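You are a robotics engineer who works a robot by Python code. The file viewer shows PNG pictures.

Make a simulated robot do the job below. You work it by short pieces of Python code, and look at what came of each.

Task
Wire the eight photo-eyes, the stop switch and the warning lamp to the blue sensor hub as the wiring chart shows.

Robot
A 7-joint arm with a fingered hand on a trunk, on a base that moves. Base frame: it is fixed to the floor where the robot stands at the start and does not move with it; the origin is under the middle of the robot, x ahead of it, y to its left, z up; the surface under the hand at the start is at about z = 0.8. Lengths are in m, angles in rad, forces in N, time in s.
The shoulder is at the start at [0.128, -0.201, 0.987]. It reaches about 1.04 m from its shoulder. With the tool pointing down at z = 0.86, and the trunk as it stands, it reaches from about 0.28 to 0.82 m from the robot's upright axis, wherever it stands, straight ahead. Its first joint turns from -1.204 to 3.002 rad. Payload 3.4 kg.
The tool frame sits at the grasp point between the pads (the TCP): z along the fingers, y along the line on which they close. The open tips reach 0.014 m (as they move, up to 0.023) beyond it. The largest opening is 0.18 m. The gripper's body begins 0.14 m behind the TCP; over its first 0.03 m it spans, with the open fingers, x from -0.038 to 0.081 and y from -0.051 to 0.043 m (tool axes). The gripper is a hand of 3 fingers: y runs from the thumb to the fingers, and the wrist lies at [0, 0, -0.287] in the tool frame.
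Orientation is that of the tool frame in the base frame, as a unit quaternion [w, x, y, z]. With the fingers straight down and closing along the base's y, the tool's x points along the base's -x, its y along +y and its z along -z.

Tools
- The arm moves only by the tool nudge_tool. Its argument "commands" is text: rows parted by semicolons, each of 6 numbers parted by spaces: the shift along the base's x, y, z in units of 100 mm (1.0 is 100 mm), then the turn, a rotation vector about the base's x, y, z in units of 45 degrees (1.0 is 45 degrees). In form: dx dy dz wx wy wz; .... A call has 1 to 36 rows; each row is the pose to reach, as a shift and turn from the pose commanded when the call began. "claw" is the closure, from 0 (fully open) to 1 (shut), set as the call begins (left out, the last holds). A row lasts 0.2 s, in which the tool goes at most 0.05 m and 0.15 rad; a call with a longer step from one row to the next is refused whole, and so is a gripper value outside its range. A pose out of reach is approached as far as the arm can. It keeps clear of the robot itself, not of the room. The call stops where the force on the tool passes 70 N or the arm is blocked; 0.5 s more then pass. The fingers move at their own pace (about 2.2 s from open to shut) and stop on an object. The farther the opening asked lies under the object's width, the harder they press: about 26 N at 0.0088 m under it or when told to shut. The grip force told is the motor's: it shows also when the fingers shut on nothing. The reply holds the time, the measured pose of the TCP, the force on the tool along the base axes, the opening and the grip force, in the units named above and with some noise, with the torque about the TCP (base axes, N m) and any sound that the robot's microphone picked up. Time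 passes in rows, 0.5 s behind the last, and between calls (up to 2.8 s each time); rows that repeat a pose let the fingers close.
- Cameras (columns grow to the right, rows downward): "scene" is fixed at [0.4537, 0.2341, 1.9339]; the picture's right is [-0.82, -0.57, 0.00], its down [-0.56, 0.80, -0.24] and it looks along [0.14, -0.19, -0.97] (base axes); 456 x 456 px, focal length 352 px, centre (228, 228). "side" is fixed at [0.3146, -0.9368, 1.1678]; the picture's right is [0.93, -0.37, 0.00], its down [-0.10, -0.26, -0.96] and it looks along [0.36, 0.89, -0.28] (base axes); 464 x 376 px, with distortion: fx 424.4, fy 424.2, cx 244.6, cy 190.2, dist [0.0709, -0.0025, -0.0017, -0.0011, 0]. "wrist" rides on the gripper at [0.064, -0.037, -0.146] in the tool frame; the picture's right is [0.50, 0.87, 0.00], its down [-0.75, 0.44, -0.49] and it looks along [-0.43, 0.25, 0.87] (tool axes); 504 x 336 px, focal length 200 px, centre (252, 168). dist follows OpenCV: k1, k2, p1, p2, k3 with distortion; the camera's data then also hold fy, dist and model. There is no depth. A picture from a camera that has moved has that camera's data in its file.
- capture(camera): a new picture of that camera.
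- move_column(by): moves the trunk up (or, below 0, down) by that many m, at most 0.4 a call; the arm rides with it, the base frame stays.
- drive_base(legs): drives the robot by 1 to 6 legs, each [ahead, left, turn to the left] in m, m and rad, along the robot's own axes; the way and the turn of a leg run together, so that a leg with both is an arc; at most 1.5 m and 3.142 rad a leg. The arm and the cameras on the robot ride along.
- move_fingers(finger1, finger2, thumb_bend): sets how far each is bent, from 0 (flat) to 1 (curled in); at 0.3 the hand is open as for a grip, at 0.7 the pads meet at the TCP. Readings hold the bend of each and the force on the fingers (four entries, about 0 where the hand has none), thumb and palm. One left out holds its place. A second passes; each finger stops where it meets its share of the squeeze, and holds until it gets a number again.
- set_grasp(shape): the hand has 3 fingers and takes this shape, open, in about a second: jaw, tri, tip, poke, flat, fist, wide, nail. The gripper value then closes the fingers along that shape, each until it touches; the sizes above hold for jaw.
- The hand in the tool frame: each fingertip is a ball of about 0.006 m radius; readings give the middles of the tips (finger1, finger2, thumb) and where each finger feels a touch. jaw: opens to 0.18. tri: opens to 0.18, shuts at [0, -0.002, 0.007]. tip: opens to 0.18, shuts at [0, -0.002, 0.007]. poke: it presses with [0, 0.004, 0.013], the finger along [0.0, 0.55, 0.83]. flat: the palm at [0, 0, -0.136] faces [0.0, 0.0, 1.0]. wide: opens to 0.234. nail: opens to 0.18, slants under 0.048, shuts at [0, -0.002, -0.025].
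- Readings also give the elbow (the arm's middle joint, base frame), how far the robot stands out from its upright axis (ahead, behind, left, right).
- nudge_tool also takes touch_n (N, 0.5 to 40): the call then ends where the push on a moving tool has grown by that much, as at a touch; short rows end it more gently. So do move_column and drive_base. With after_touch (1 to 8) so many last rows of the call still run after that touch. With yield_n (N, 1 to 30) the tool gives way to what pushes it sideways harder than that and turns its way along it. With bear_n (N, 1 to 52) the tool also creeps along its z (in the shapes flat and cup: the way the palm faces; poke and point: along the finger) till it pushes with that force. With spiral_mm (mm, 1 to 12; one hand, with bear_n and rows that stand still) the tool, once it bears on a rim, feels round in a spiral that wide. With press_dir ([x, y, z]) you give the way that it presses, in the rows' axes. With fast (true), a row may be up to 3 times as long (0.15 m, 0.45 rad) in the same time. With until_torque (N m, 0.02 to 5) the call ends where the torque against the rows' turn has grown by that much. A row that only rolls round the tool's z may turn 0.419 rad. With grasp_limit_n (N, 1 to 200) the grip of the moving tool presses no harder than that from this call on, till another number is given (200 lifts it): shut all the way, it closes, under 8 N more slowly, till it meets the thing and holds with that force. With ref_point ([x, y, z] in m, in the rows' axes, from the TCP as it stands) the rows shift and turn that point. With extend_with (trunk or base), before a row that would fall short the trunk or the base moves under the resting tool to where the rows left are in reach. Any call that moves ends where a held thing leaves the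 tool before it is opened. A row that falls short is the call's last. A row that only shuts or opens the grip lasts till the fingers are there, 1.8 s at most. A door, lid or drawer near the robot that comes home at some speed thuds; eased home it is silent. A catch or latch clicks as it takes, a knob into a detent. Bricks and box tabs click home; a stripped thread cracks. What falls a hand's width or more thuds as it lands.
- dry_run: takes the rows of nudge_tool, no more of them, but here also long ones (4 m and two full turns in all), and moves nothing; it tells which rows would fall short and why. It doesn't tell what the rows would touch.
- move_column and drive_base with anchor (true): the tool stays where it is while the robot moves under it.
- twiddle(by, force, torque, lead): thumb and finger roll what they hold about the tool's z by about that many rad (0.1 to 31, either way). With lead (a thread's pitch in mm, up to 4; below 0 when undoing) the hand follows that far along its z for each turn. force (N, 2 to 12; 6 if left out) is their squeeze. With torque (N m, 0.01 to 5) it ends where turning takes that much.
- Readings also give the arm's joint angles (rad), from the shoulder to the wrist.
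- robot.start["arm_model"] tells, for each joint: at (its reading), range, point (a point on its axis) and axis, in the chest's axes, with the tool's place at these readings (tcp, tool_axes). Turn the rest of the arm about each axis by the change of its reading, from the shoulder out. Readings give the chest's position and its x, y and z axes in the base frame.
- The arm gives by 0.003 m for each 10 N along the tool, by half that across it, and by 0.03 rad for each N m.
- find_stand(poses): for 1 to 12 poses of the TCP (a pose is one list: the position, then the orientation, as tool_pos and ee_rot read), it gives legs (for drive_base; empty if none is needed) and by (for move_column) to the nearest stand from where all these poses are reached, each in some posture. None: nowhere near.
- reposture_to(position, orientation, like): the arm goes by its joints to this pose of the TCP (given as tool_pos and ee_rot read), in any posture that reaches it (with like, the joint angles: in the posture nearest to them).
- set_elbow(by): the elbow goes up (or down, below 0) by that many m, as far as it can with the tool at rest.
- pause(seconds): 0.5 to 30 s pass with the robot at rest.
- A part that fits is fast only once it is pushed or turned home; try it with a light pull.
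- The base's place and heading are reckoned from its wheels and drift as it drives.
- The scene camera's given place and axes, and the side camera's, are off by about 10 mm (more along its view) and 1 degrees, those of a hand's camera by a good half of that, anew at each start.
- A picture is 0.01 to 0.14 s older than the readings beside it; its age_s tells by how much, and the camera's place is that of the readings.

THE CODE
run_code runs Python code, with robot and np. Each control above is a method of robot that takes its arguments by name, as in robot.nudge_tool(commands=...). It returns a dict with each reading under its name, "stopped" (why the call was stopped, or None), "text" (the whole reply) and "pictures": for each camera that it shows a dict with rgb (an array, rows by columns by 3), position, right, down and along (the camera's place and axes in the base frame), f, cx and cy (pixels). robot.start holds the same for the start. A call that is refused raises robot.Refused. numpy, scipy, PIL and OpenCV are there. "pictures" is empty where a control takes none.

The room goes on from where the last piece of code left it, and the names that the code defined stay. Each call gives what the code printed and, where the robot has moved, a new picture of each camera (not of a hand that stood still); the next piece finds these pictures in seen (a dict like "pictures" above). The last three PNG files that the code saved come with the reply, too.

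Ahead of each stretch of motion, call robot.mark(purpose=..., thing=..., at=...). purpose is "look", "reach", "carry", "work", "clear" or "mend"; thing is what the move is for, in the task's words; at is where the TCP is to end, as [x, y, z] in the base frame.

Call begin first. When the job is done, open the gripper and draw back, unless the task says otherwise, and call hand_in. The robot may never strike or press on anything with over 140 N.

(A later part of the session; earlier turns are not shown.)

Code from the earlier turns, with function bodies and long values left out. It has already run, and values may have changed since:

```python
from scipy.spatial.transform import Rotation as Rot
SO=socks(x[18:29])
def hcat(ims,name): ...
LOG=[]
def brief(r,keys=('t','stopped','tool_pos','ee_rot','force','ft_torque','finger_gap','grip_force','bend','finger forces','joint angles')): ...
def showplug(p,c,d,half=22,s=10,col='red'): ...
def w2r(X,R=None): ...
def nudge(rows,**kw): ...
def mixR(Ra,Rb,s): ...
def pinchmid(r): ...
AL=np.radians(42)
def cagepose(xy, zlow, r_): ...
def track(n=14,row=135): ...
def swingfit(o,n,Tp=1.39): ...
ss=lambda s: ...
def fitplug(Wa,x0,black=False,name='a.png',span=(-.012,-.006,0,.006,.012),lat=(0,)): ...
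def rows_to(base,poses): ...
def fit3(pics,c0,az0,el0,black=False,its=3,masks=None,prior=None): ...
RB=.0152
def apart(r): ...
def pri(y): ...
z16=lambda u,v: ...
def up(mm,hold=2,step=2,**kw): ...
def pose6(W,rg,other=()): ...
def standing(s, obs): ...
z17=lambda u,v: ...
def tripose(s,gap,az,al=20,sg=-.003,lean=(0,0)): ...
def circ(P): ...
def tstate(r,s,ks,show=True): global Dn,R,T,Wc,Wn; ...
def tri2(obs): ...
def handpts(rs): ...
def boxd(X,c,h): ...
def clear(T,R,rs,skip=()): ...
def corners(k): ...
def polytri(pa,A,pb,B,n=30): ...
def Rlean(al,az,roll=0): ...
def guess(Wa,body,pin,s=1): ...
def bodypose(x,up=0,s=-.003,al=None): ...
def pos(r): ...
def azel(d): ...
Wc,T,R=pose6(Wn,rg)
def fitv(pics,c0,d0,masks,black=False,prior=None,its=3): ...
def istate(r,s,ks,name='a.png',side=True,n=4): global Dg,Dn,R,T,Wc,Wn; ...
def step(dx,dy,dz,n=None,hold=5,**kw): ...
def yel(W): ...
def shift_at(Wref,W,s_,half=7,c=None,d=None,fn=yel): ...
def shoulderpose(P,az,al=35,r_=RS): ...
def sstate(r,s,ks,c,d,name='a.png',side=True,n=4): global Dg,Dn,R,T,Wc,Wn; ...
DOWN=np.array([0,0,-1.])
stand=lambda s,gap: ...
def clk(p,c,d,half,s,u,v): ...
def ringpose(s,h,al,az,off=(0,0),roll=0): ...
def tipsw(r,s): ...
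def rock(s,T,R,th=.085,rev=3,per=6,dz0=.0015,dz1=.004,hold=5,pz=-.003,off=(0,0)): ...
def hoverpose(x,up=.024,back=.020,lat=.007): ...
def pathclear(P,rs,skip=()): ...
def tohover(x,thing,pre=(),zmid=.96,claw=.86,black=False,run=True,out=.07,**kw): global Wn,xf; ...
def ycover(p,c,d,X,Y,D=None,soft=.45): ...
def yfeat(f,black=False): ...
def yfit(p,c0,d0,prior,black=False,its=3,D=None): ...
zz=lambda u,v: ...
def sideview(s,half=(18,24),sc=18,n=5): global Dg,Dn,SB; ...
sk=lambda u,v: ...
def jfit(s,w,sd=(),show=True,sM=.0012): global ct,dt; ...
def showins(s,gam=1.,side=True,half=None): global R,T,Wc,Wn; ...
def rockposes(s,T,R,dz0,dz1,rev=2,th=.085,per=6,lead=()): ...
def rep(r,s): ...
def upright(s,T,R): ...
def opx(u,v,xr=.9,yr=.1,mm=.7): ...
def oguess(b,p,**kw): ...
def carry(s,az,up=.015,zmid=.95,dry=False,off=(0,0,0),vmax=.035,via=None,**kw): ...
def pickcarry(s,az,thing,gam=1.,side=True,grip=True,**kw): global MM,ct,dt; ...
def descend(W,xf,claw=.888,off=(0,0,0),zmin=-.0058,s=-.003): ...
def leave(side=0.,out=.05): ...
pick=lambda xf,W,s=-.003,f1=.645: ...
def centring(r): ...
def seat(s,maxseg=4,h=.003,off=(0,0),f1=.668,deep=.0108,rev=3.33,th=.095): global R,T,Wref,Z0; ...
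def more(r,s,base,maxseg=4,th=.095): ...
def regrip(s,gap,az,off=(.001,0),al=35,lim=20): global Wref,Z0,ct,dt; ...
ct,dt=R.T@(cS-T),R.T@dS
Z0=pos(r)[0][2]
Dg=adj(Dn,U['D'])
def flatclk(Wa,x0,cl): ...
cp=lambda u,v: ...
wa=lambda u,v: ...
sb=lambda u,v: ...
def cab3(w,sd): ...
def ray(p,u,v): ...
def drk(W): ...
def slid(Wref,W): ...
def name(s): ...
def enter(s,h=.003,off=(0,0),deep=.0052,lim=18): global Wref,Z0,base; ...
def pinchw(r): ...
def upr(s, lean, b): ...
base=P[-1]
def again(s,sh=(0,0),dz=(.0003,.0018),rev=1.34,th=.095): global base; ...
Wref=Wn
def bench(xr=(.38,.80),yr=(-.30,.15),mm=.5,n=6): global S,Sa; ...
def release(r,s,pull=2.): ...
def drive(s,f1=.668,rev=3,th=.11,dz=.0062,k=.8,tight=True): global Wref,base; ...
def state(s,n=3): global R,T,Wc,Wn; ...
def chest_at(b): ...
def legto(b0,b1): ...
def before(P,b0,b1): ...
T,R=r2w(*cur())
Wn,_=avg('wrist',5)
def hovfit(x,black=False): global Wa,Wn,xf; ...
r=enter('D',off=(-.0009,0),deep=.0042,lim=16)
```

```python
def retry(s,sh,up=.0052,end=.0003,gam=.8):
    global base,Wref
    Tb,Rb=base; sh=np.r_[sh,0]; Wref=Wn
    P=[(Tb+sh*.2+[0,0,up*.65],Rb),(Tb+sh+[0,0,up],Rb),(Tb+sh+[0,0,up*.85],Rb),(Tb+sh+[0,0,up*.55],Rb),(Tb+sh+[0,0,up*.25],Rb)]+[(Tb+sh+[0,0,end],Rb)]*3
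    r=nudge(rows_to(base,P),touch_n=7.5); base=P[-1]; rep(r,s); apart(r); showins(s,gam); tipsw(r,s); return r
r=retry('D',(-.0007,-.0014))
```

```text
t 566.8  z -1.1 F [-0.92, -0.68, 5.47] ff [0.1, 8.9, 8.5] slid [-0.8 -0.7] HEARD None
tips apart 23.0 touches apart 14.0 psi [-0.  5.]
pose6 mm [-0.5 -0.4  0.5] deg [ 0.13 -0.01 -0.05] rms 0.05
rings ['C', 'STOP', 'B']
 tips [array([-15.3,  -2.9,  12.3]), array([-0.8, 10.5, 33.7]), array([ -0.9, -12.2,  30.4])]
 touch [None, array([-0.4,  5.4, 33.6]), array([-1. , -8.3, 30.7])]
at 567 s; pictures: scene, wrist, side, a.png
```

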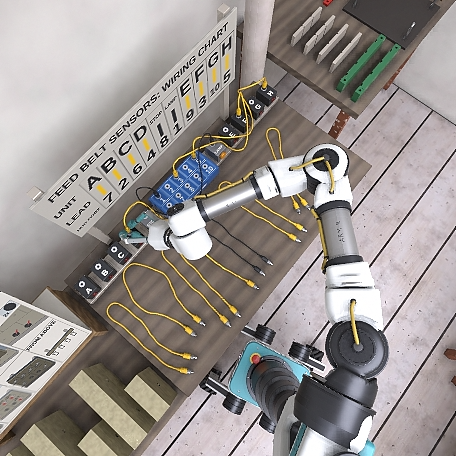

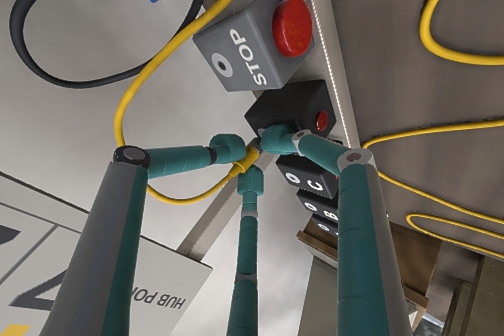

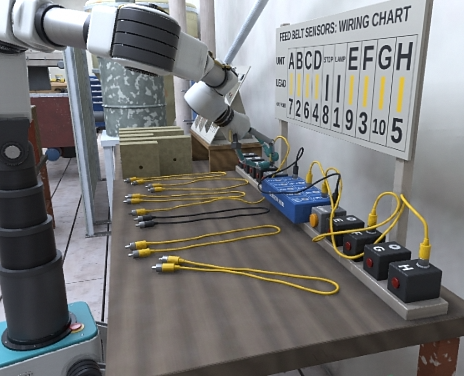

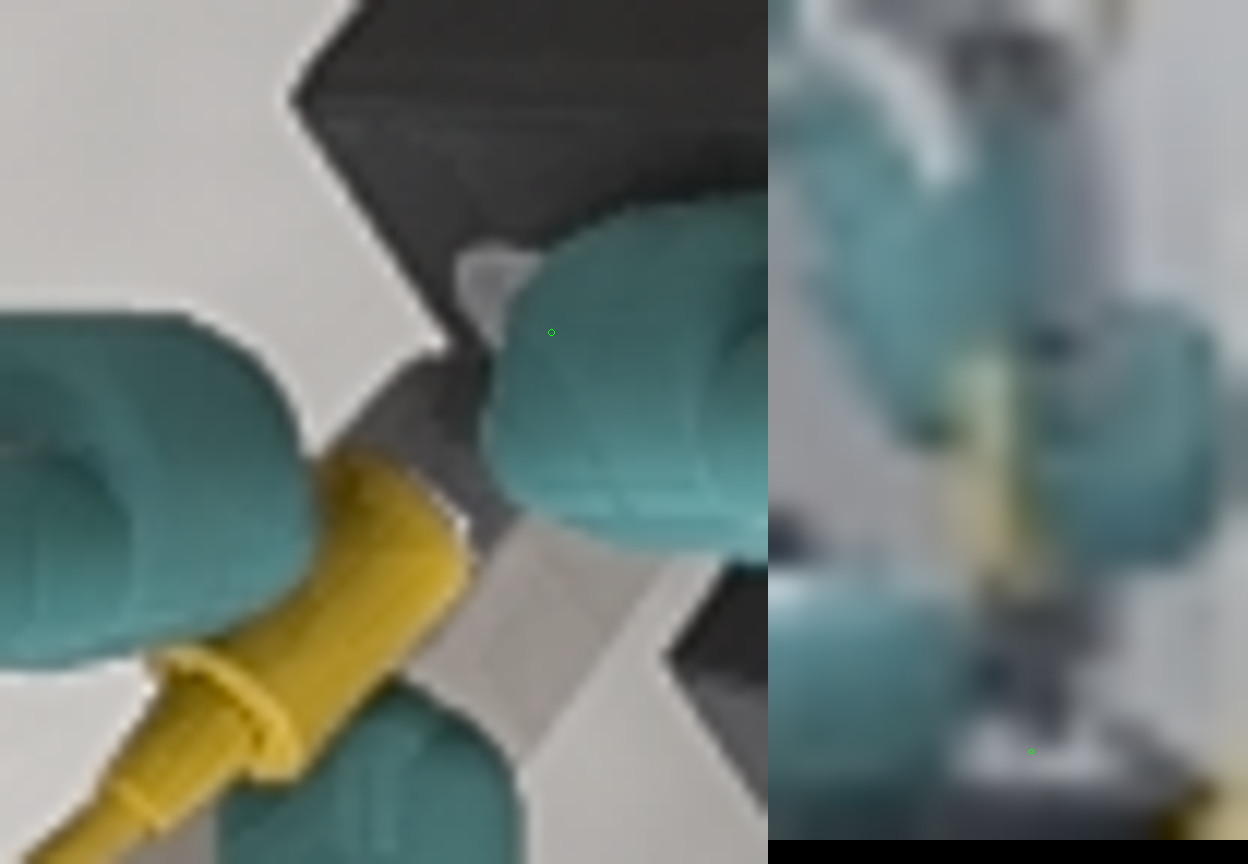

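```python
def retry2(s,tip,up=.0062,end=.0003,gam=.8):
    global base,Wref
    Tb,Rb=base; m=pinchw(LOG[-1]); tp=SO[s]+np.r_[tip,0]; d=(tp-m)/np.linalg.norm(tp-m); Q=Rot.from_rotvec(np.cross(d,DOWN)).as_matrix(); Wref=Wn
    Tn,Rn=SO[s]+Q@(Tb-tp),Q@Rb; print('turn',np.round(np.degrees(np.cross(d,DOWN)),1),'shift',np.round((Tn-Tb)*1e3,1))
    P=[(Tb+[0,0,up*.7],Rb),((Tb+Tn)/2+[0,0,up],mixR(Rb,Rn,.6)),(Tn+[0,0,up],Rn),(Tn+[0,0,up*.8],Rn),(Tn+[0,0,up*.5],Rn),(Tn+[0,0,up*.25],Rn)]+[(Tn+[0,0,end],Rn)]*3
    r=nudge(rows_to(base,P),touch_n=7.5); base=P[-1]; rep(r,s); apart(r); showins(s,gam); tipsw(r,s); return r
r=retry2('D',(.0022,.0010),end=-.0002)
```

```text
turn [-4.3  5.1  0. ] shift [0.4 1.3 1.3]
t 568.8  z -1.0 F [-0.28, -0.79, 2.67] ff [0.0, 8.5, 9.1] slid [0.6 0.2] HEARD None
tips apart 20.9 touches apart 14.1 psi [20. 43.]
pose6 mm [-2.1  1.6  0.6] deg [ 0.14  0.   -0.07] rms 0.10
rings ['C', 'STOP', 'B']
 tips [array([-17. ,  -2.8,  13. ]), array([-1.8, 11.2, 32. ]), array([-1.7, -9.6, 30.4])]
 touch [None, array([ 0.4,  6.6, 32.6]), array([ 0.2, -7.3, 30.4])]
at 569 s; pictures: scene, wrist, side, a.png
```

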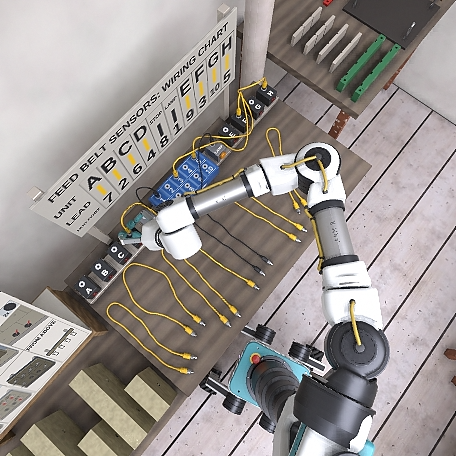

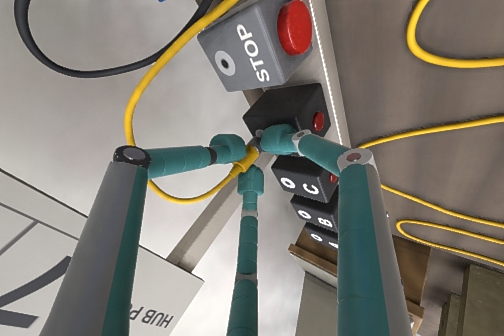

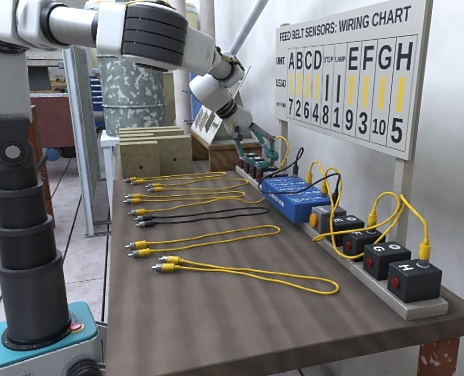

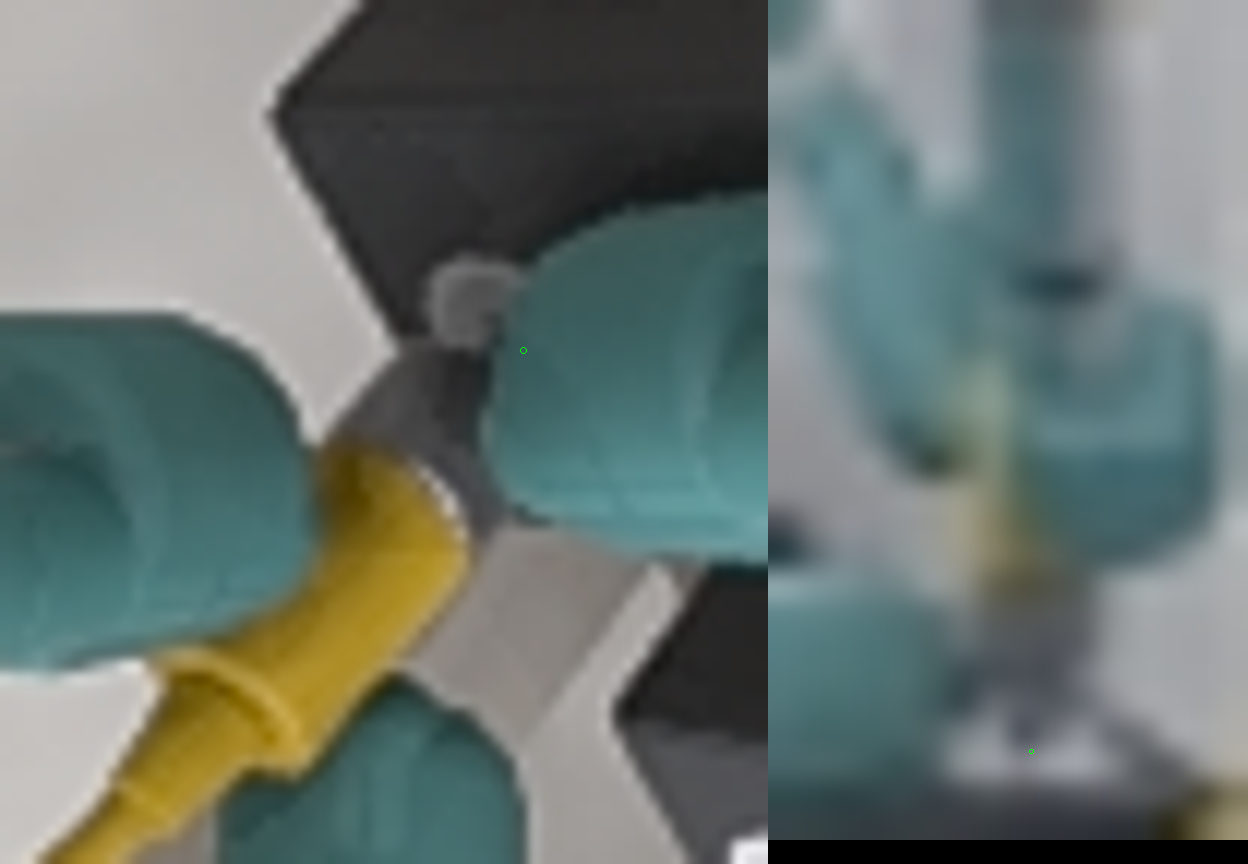

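```python
Wref=Wn; r=again('D',(.0005,0),dz=(.0008,.0026),rev=1,th=.06); showins('D',.8); tipsw(r,'D')
```

```text
t 570.8  z -2.9 F [-0.09, -1.18, 4.7] ff [0.1, 8.7, 9.1] slid [-0.7 -0.3] HEARD None
tips apart 21.6 touches apart 13.1 psi [ 1. 18.]
pose6 mm [-0.8  0.3  0.9] deg [ 0.07 -0.    0.05] rms 0.13
rings ['C', 'STOP', 'B']
 tips [array([-16.9,  -3.1,  10.3]), array([-1.3, 11.4, 29.9]), array([ -1.7, -10.1,  27.8])]
 touch [None, array([-0.8,  6.5, 29.3]), array([-0.8, -6.5, 27.6])]
at 571 s; pictures: scene, wrist, side, a.png
```

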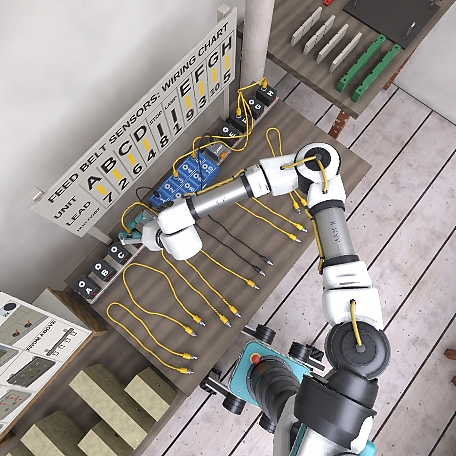

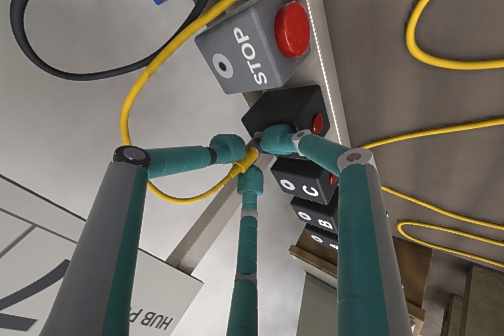

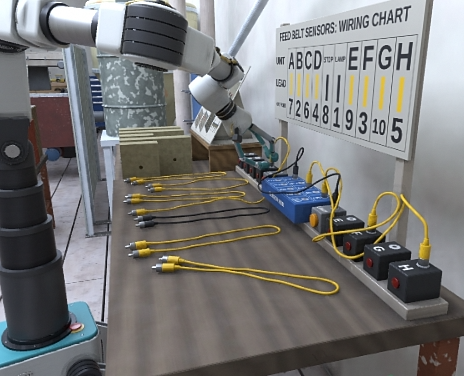

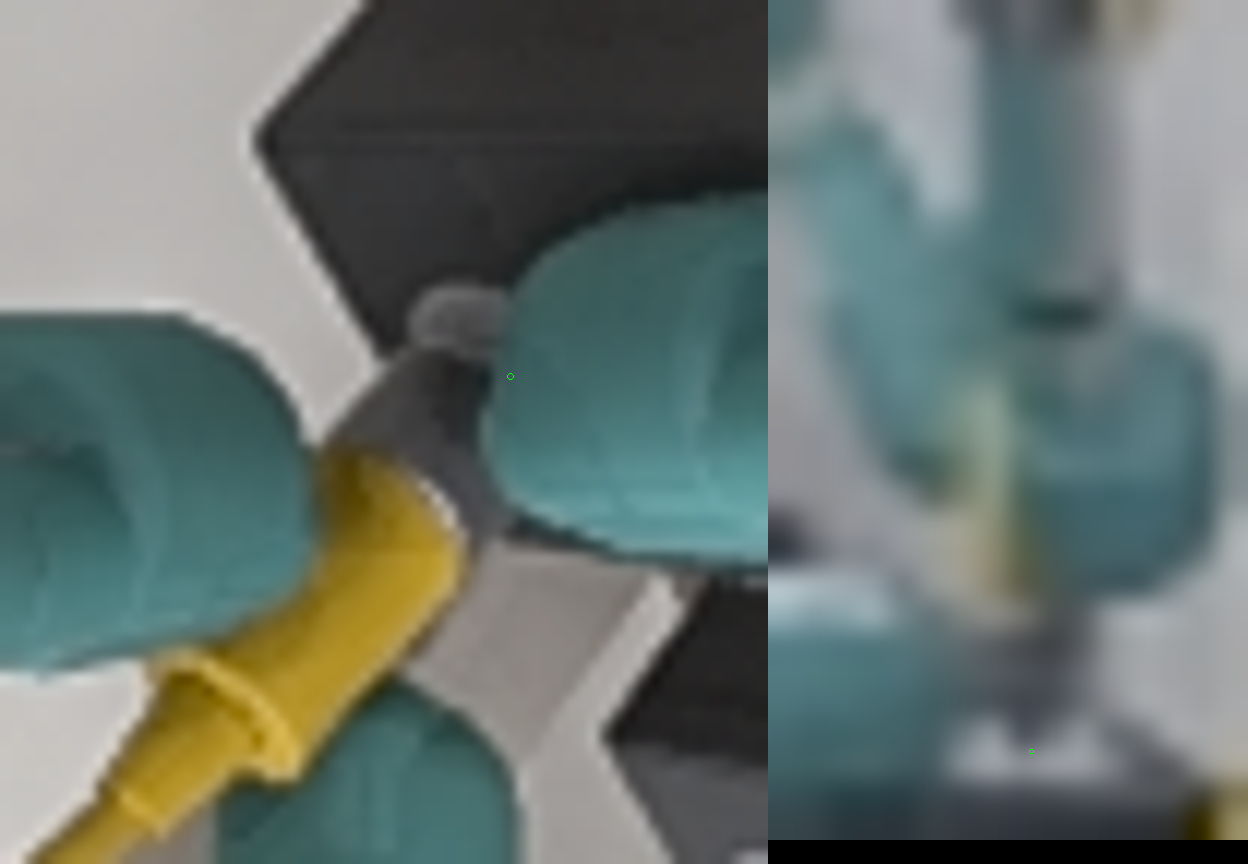

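```python
r=drive('D',tight=False,f1=.668,rev=2.67,dz=.005,th=.115); m=state('D')
```

```text
pinch at [-0.8  0.  28.5]
tips apart 21.6 touches apart 14.3 psi [ 7. 34.]
[0.0, 8.7, 0.0, 0.0, 9.3, 0.1] [-0.6, -1.0, 4.3]
t 575.8  z -6.2 F [-1.58, -1.07, 7.22] ff [0.0, 8.3, 10.3] slid [-3.1 -0.8] HEARD None
tips apart 20.9 touches apart 14.5 psi [ 7. 51.]
pinch [ 1.5  1.3 25.5] f1 tip [-14.1  -2.9   9.4] rings 3
at 576 s; pictures: scene, wrist, side
```

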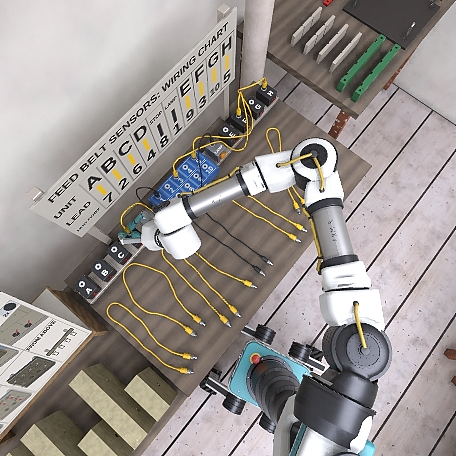

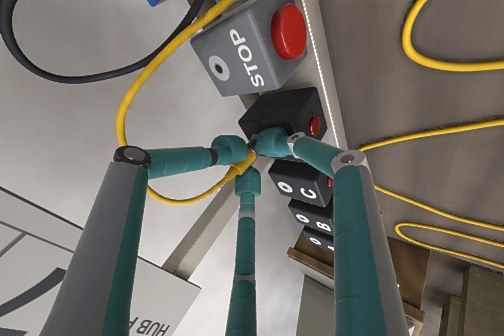

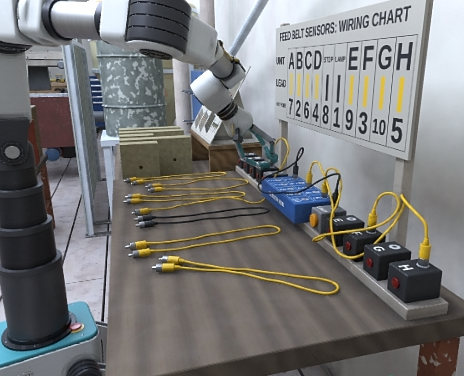

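```python
showins('D',.7); tipsw(r,'D'); q=dict(Wc); q['rgb']=(255*(Wn['rgb']/255.)**.6).astype(np.uint8)
hcat([showplug(q,*stand('D',0),30,12),showplug(Dg,*stand('D',0),14,25)],'b.png'); print(r['fingertips'])
```

```text
pose6 mm [-3.   1.4 -0.6] deg [ 0.09  0.01 -0.04] rms 0.08
rings ['C', 'STOP', 'B']
 tips [array([-14.1,  -2.9,   9.4]), array([ 1.5, 11.3, 26.4]), array([-2.6, -9. , 23.9])]
 touch [None, array([ 2.2,  8.3, 27.1]), array([ 0.9, -5.7, 23.9])]
[[0.0135, 0.008, 0.0071], [-0.0136, 0.0095, 0.0075], [0.0001, -0.0057, 0.0034]]
at 576 s; pictures: a.png, b.png
```

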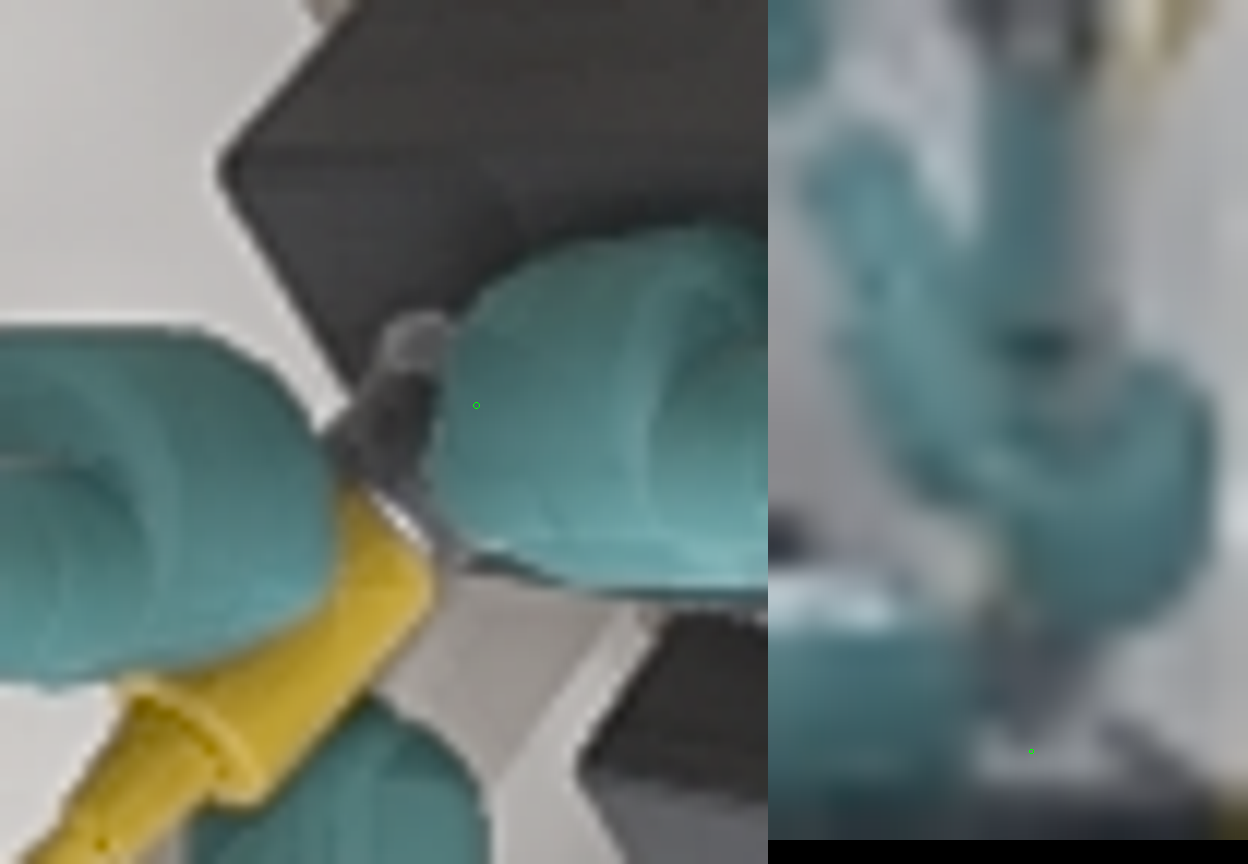

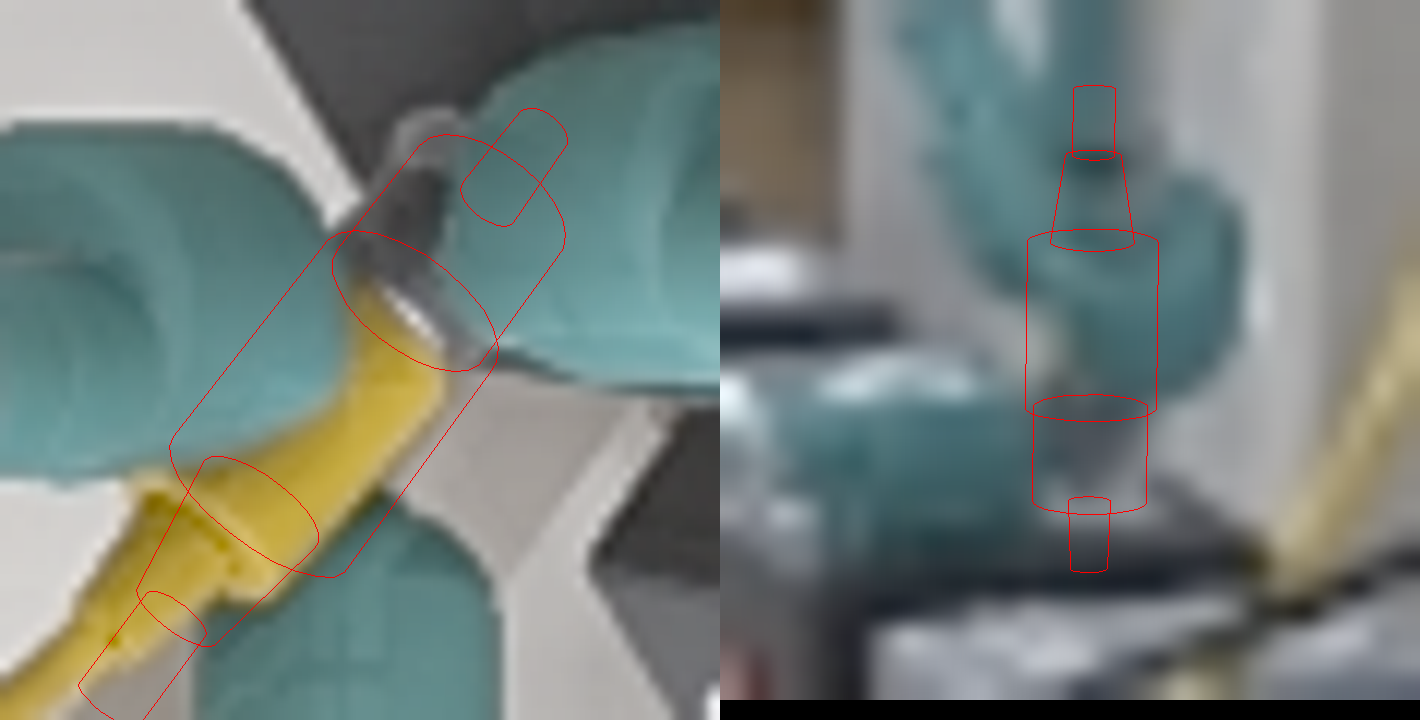

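```python
print(AL,RB)
def regrip(s,gap,az,off=.003,al=37,lim=20,claw=.87,sp=.0045,f1=.66):
    global ct,dt,Wref,Z0,base
    o=off*np.array([np.cos(az),np.sin(az)]); Ts,Rs=shoulderpose(SO[s]+np.r_[o,gap+.0215+sp],az,al=al,r_=.0145); print('move',np.round((Ts-T)*1e3,1),clear(Ts,Rs,[.018]*3,skip=[s])[:2])
    robot.mark(purpose='mend',thing='new grip on the plug in '+name(s),at=list(map(float,w2r(Ts))))
    P=[(T+[0,0,.001],R)]+[(T+(Ts-T)*u,mixR(R,Rs,u)) for u in(.35,.8,1)]
    r=nudge(rows_to(base,P),claw=claw,grasp_limit_n=lim); base=P[-1]
    showins(s,.7); t=np.array(r['fingertips']); print('tips',np.round((T+t@R.T-SO[s])*1e3,1),'miss',np.round((T-Ts)*1e3,1)); return r
base=(base[0]+[-.0004,-.0007,-.0012],base[1])
r=regrip('D',.004,.1)
```

```text
0.7330382858376184 0.0152
move [0.4 3.9 6.1] [('C', (36, 22)), ('STOP', (38, 44))]
pose6 mm [-2.   1.4  0.3] deg [ 0.14  0.   -0.04] rms 0.06
rings ['C', 'STOP', 'B']
tips [[-16.1  -1.9  14.4]
 [  2.4  17.5  30.4]
 [ -1.2  -7.3  31. ]] miss [ 0.3 -0.4 -0.4]
at 577 s; pictures: scene, wrist, side, a.png
```

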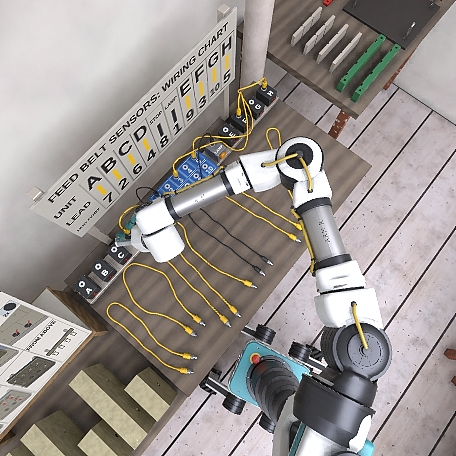

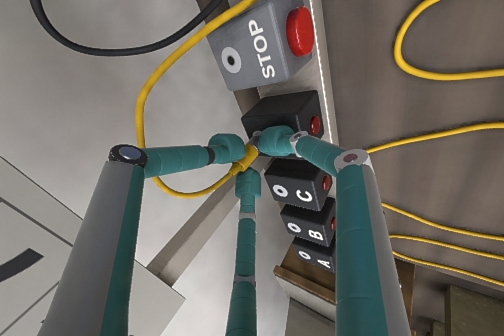

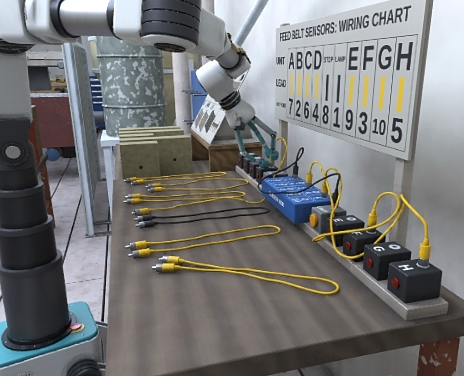

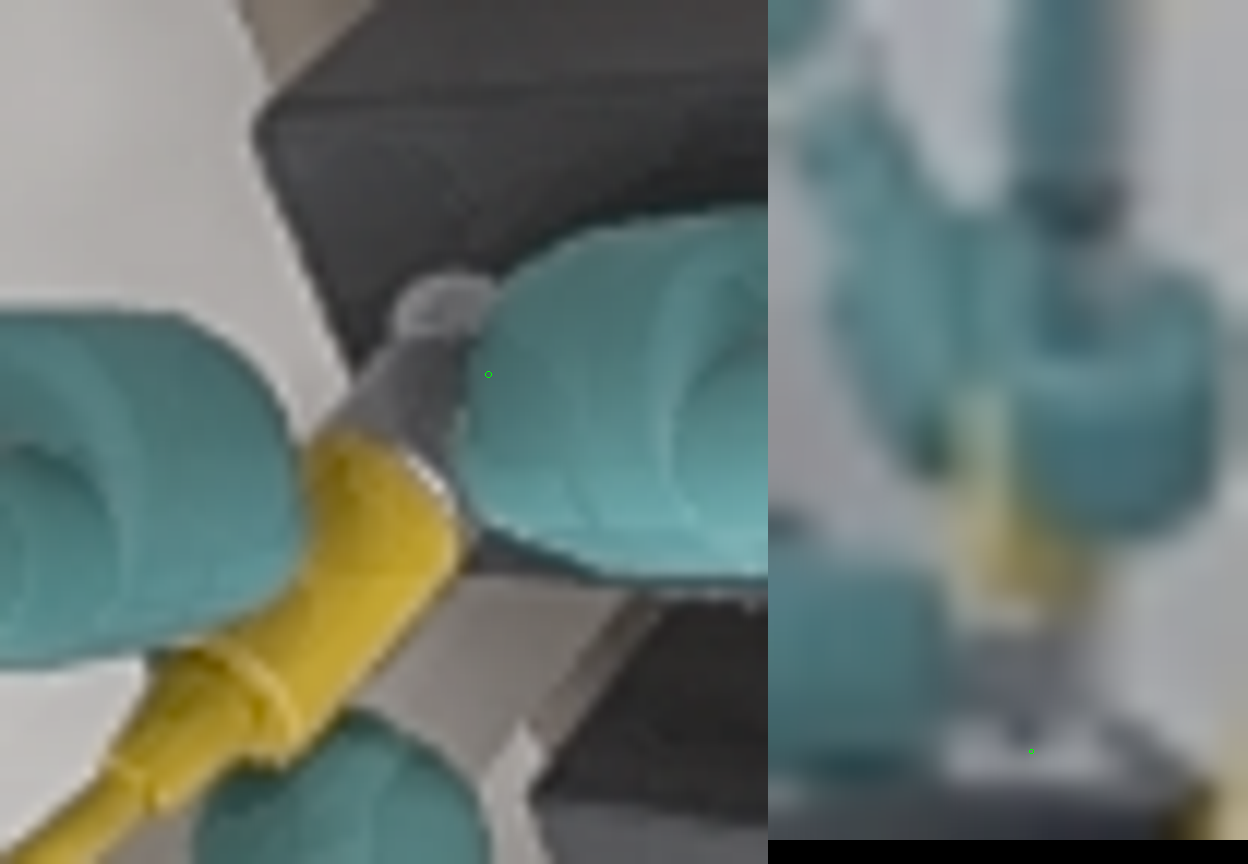

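```python
print(r['text']); print(robot.capture(camera='side')['text'])
```

```text
t: 577.1
tool_pos: [0.8339, 0.1949, 0.898]
ee_rot: [0.309, -0.292, 0.903, -0.068]
force: [-2.0, -1.3, -0.4]
ft_torque: [0.01, 0.02, 0.0]
finger_gap: 0.0237
grip_force: 0.2
shape: jaw
bend: [0.65, 0.64, 0.66]
finger forces: [0.0, 0.3, 0.0, 0.1, 2.3, 0.1]
fingertips: [[0.015, 0.0089, 0.0075], [-0.0162, 0.011, 0.0069], [-0.0001, -0.0078, 0.0028]]
touch: [-, [-0.0129, 0.0051, 0.0075], [-0.0033, -0.0048, 0.0047]]
joint angles: [1.59, 0.984, -1.773, 1.813, -2.217, 1.012, 2.155]
elbow: [0.4915, -0.1125, 1.2392]
joints allow a turn about the tool's z of: [0.873, -5.585]
trunk travel left (down, up): [-0.36, 0.182]
robot x, y, heading: [0.15, 0.3456, 0.149]
stands out: [0.676, 0.286, 0.27, 0.588]
chest position: [0.1632, 0.342, 1.2508]
chest axes: [[0.9881, 0.1496, -0.035], [-0.1495, 0.9887, 0.0053], [0.0354, 0.0, 0.9994]]
taken
at 577 s; pictures: none, as the robot has not moved
```

```python
r=robot.pause(seconds=.5); LOG.append(r); brief(r,('t','mean force','finger_gap','bend','finger forces','fingertips','touch'))
```

```text
t=577.6; mean force=[-2.19, -1.98, -1.27]; finger_gap=0.0233; bend=[0.65, 0.64, 0.66]; finger forces=[0.0, 0.4, 0.0, 0.1, 2.5, 0.1]; fingertips=[[0.015, 0.0089, 0.0075], [-0.0162, 0.011, 0.0069], [-0.0001, -0.0078, 0.0028]]; touch=[None, [-0.013, 0.0057, 0.007], [-0.0033, -0.0058, 0.0045]]
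at 578 s; pictures: scene, wrist, side
```

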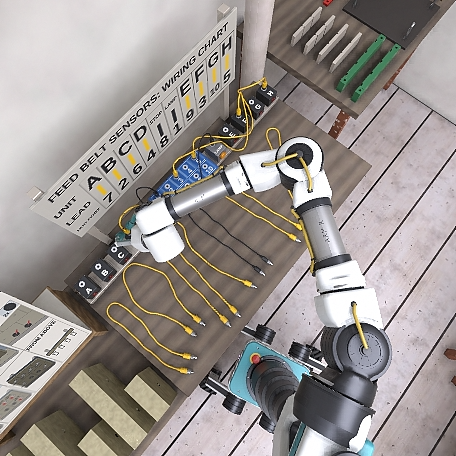

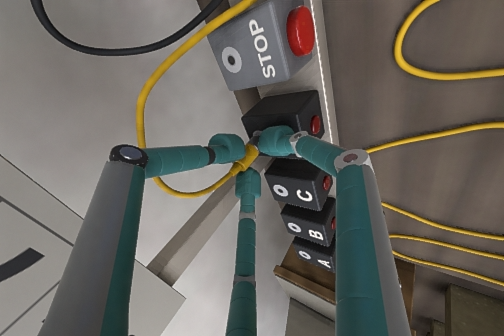

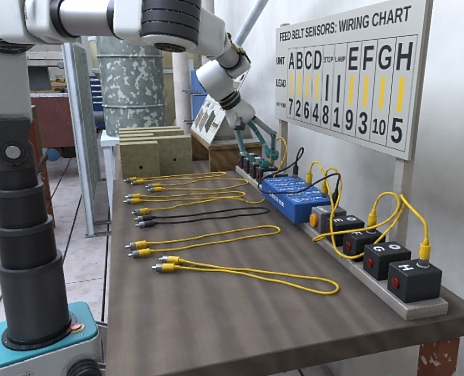

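```python
P=[(base[0]+[-.002,-.0015,-.0005],base[1]),(base[0]+[-.001,-.001,0],base[1]),base,base]
r=nudge(rows_to(base,P),claw=.845); brief(r,('t','mean force','force','finger_gap','bend','finger forces','fingertips')); showins('D',.7); t=np.array(r['fingertips']); print('tips',np.round((T+t@R.T-SO['D'])*1e3,1))
```

```text
t=578.6; mean force=None; force=[-1.3, -1.5, -0.4]; finger_gap=0.0257; bend=[0.64, 0.64, 0.65]; finger forces=[0.0, 0.1, 0.1, 0.0, 1.5, 0.0]; fingertips=[[0.017, 0.0093, 0.0065], [-0.0162, 0.011, 0.0069], [0.0004, -0.0106, 0.0046]]
pose6 mm [-0.8  0.4  0.8] deg [ 0.06 -0.   -0.02] rms 0.09
rings ['C', 'STOP', 'B']
tips [[-18.1  -1.7  14.3]
 [  2.4  18.7  30.7]
 [  1.   -8.6  30.5]]
at 579 s; pictures: scene, wrist, side, a.png
```

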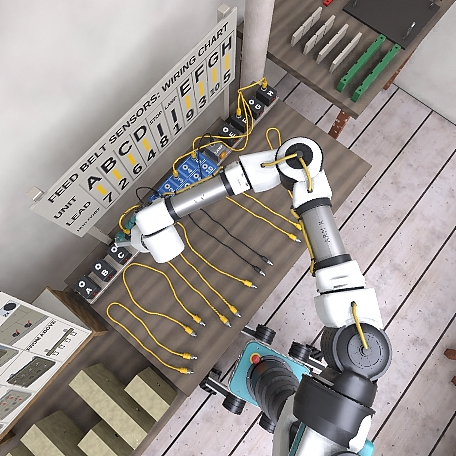

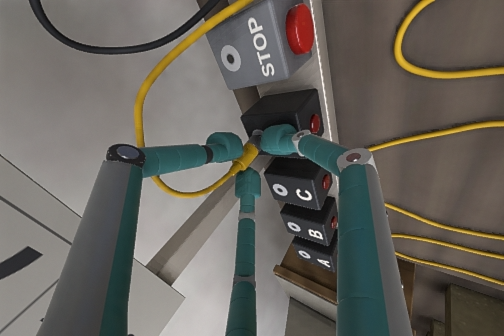

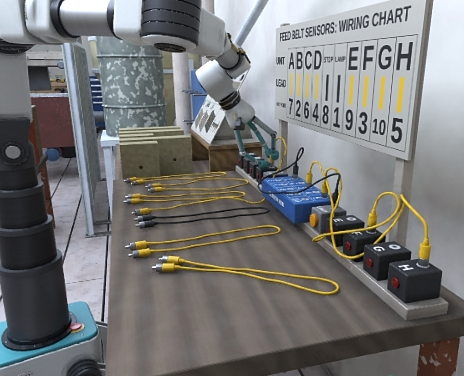

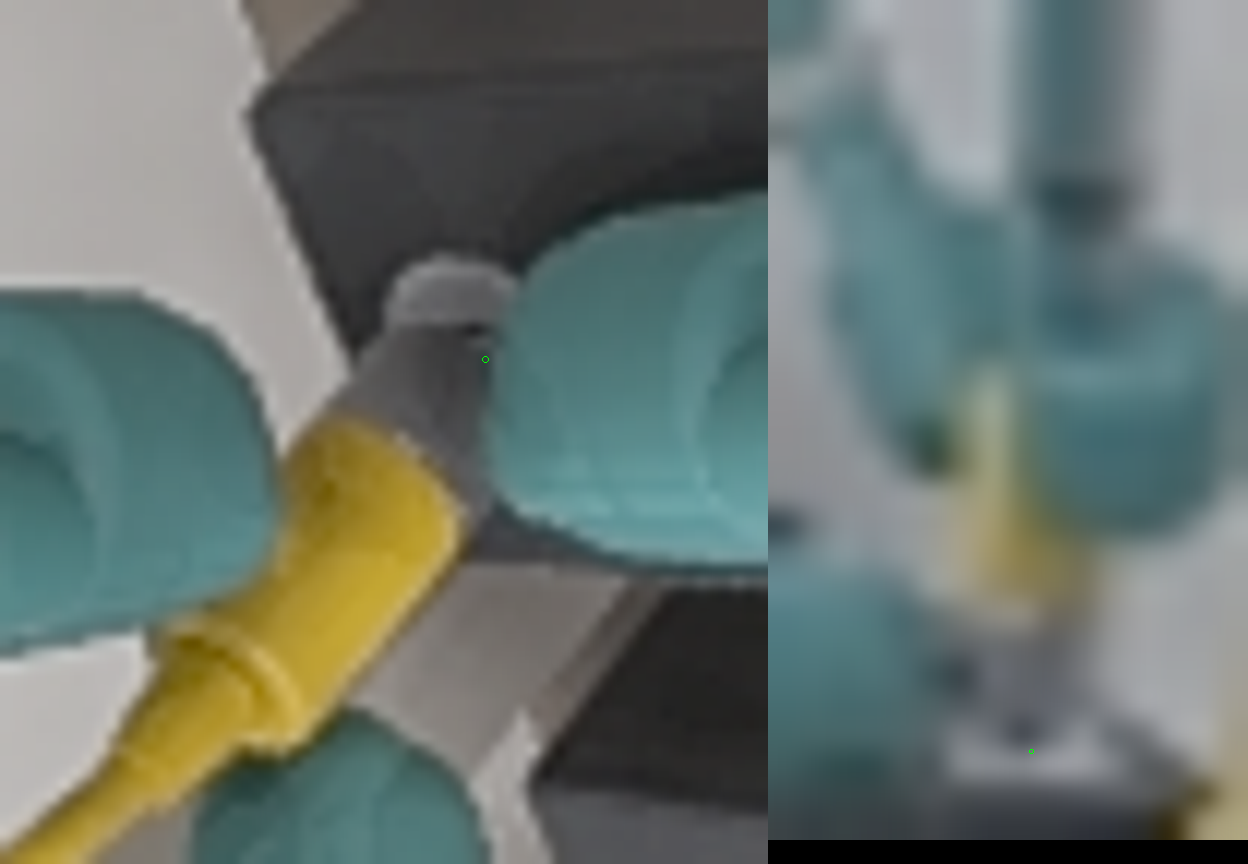

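```python
b=(base[0]+[.0018,-.0028,0],base[1]); r=nudge(rows_to(base,[(base[0]+[0,-.0028,0],base[1]),b])); base=b; print(r['fingertips'],r['finger forces'])
r=robot.move_fingers(finger1=.66,finger2=.78,thumb_bend=.78); LOG.append(r); apart(r); brief(r,('force','finger forces','fingertips'))
showins('D',.7); tipsw(r,'D')
```

```text
[[0.017, 0.0093, 0.0065], [-0.0162, 0.011, 0.0069], [-0.0004, -0.0095, 0.0022]] [0.1, 0.5, 0.1, 0.0, 0.7, 0.1]
tips apart 22.6 touches apart 14.2 psi [-26.  21.]
force=[0.0, -0.8, 2.0]; finger forces=[0.0, 7.6, 0.0, 0.0, 8.2, 0.0]; fingertips=[[0.0131, 0.0081, 0.0072], [-0.0141, 0.0094, 0.0085], [0.0001, -0.0078, 0.005]]
pose6 mm [-3.5  1.5  1.2] deg [ 0.12  0.01 -0.01] rms 0.08
rings ['C', 'STOP', 'B']
 tips [array([-12.6,  -3.2,  16.5]), array([ 4.9, 13.5, 29.2]), array([ 2.1, -8.9, 29.9])]
 touch [None, array([ 3.2,  9.1, 28.8]), array([ 3.1, -5.2, 29.5])]
at 580 s; pictures: scene, wrist, side, a.png
```

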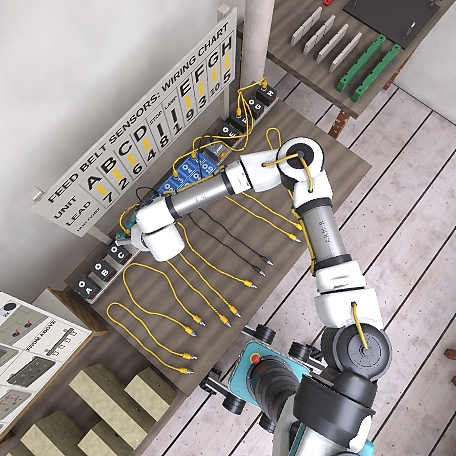

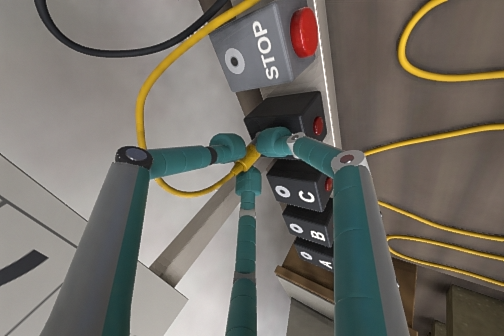

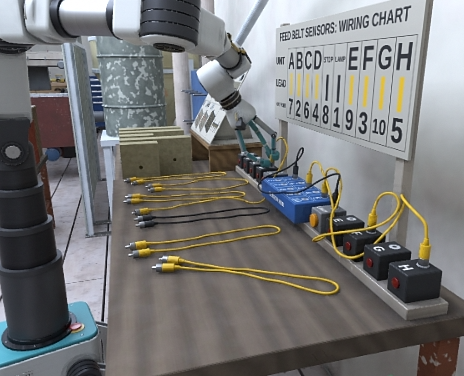

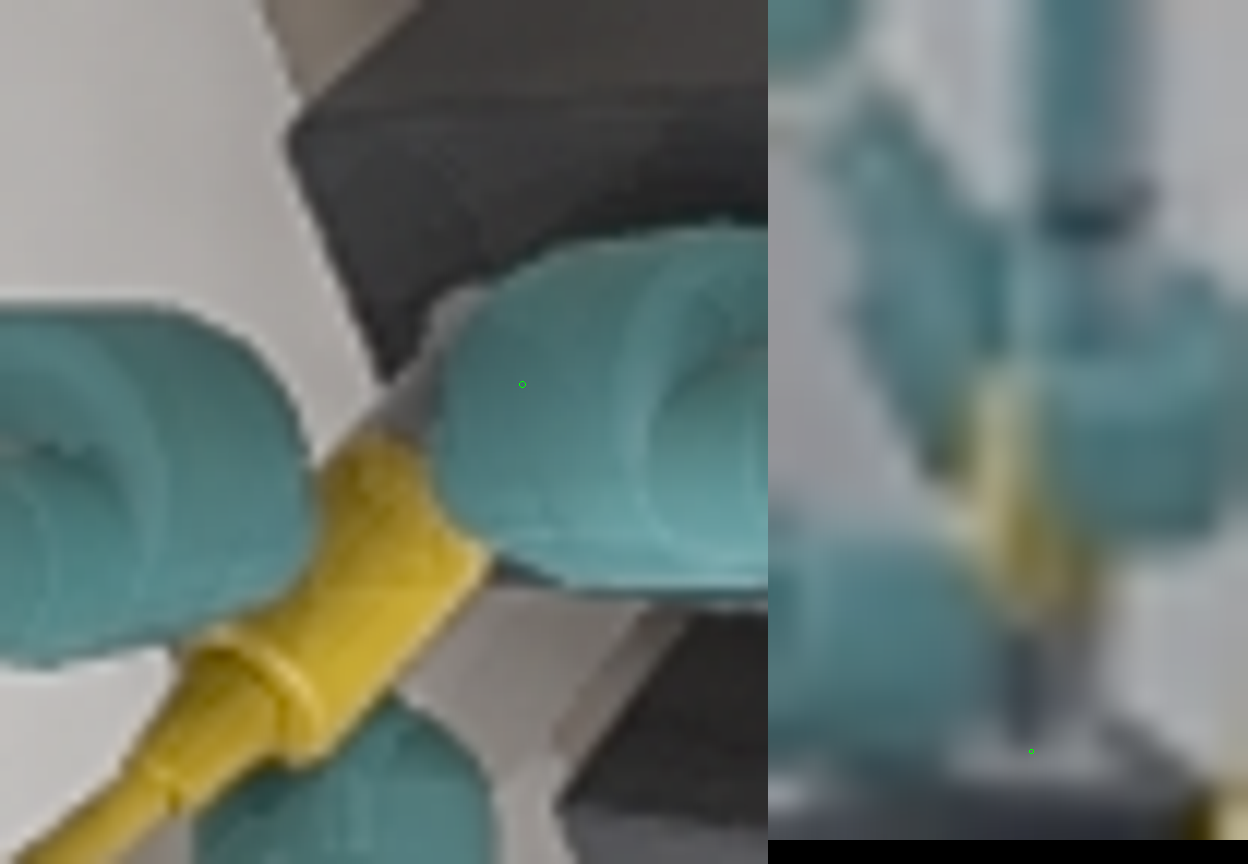

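```python
def rockin(s,d0,d1,rev=2,th=.115,k=.9,extra=(0,0),**kw):
    global base,Wref,ct,dt
    r=LOG[-1]; m=pinchw(r)-SO[s]; d=-(m+[0,0,.003]); d/=np.linalg.norm(d); dt=R.T@d; ct=R.T@(SO[s]+m+d*.003-T); Wref=Wn
    b=upr(s,m*[k,k,1],base); b=(b[0]+np.r_[extra,0],b[1])
    P=[((base[0]+b[0])/2-[0,0,d0*.5],mixR(base[1],b[1],.6))]+rockposes(s,*b,d0,d1,rev=rev,th=th); P+=[P[-1]]*2
    r=nudge(rows_to(base,P),touch_n=10,**kw); base=P[-1]; rep(r,s); apart(r); state(s); return r
Z0=pos(r)[0][2]+.004
r=rockin('D',.003,.0065,rev=2.34,grasp_limit_n=20)
```

```text
t 584.0  z -8.6 F [0.08, -0.79, 5.4] ff [0.0, 7.8, 8.6] slid [-3.7 -0.7] HEARD None
tips apart 24.0 touches apart 13.8 psi [-30.  25.]
pinch [ 1.6  0.9 27.1] f1 tip [-13.7  -4.7  11.3] rings 3
at 584 s; pictures: scene, wrist, side
```

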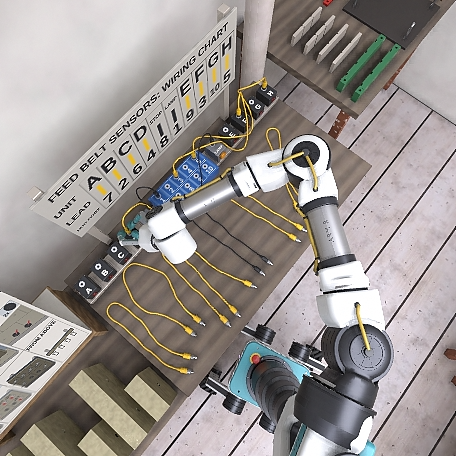

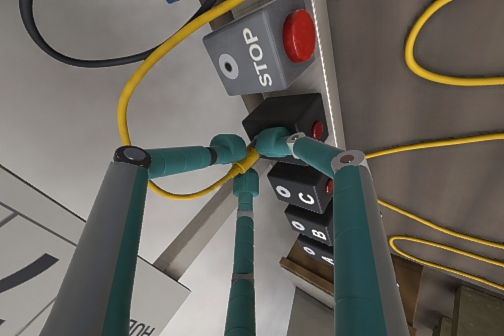

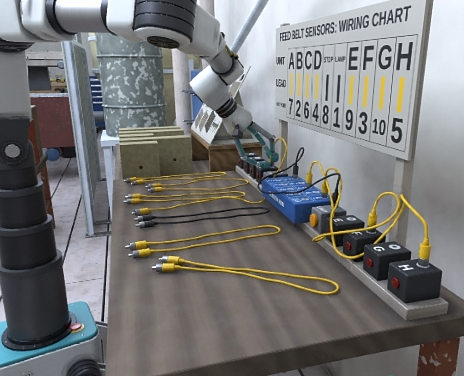

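```python
showins('D',.7); tipsw(r,'D'); q=dict(Wc); q['rgb']=(255*(Wn['rgb']/255.)**.6).astype(np.uint8)
hcat([showplug(q,*stand('D',0),30,12),showplug(Dg,*stand('D',0),14,25)],'b.png'); print(r['fingertips'],r['bend'])
```

```text
pose6 mm [-3.2  1.3  0.9] deg [ 0.07  0.01 -0.  ] rms 0.11
rings ['C', 'STOP', 'B']
 tips [array([-13.7,  -4.7,  11.3]), array([ 4.2, 11.7, 27.9]), array([ -1.2, -11.6,  25.6])]
 touch [None, array([ 2.4,  7.8, 27.3]), array([ 0.8, -6. , 26.9])]
[[0.0131, 0.0081, 0.0072], [-0.0162, 0.0086, 0.0086], [0.0009, -0.0077, 0.0043]] [0.66, 0.65, 0.67]
at 584 s; pictures: a.png, b.png
```

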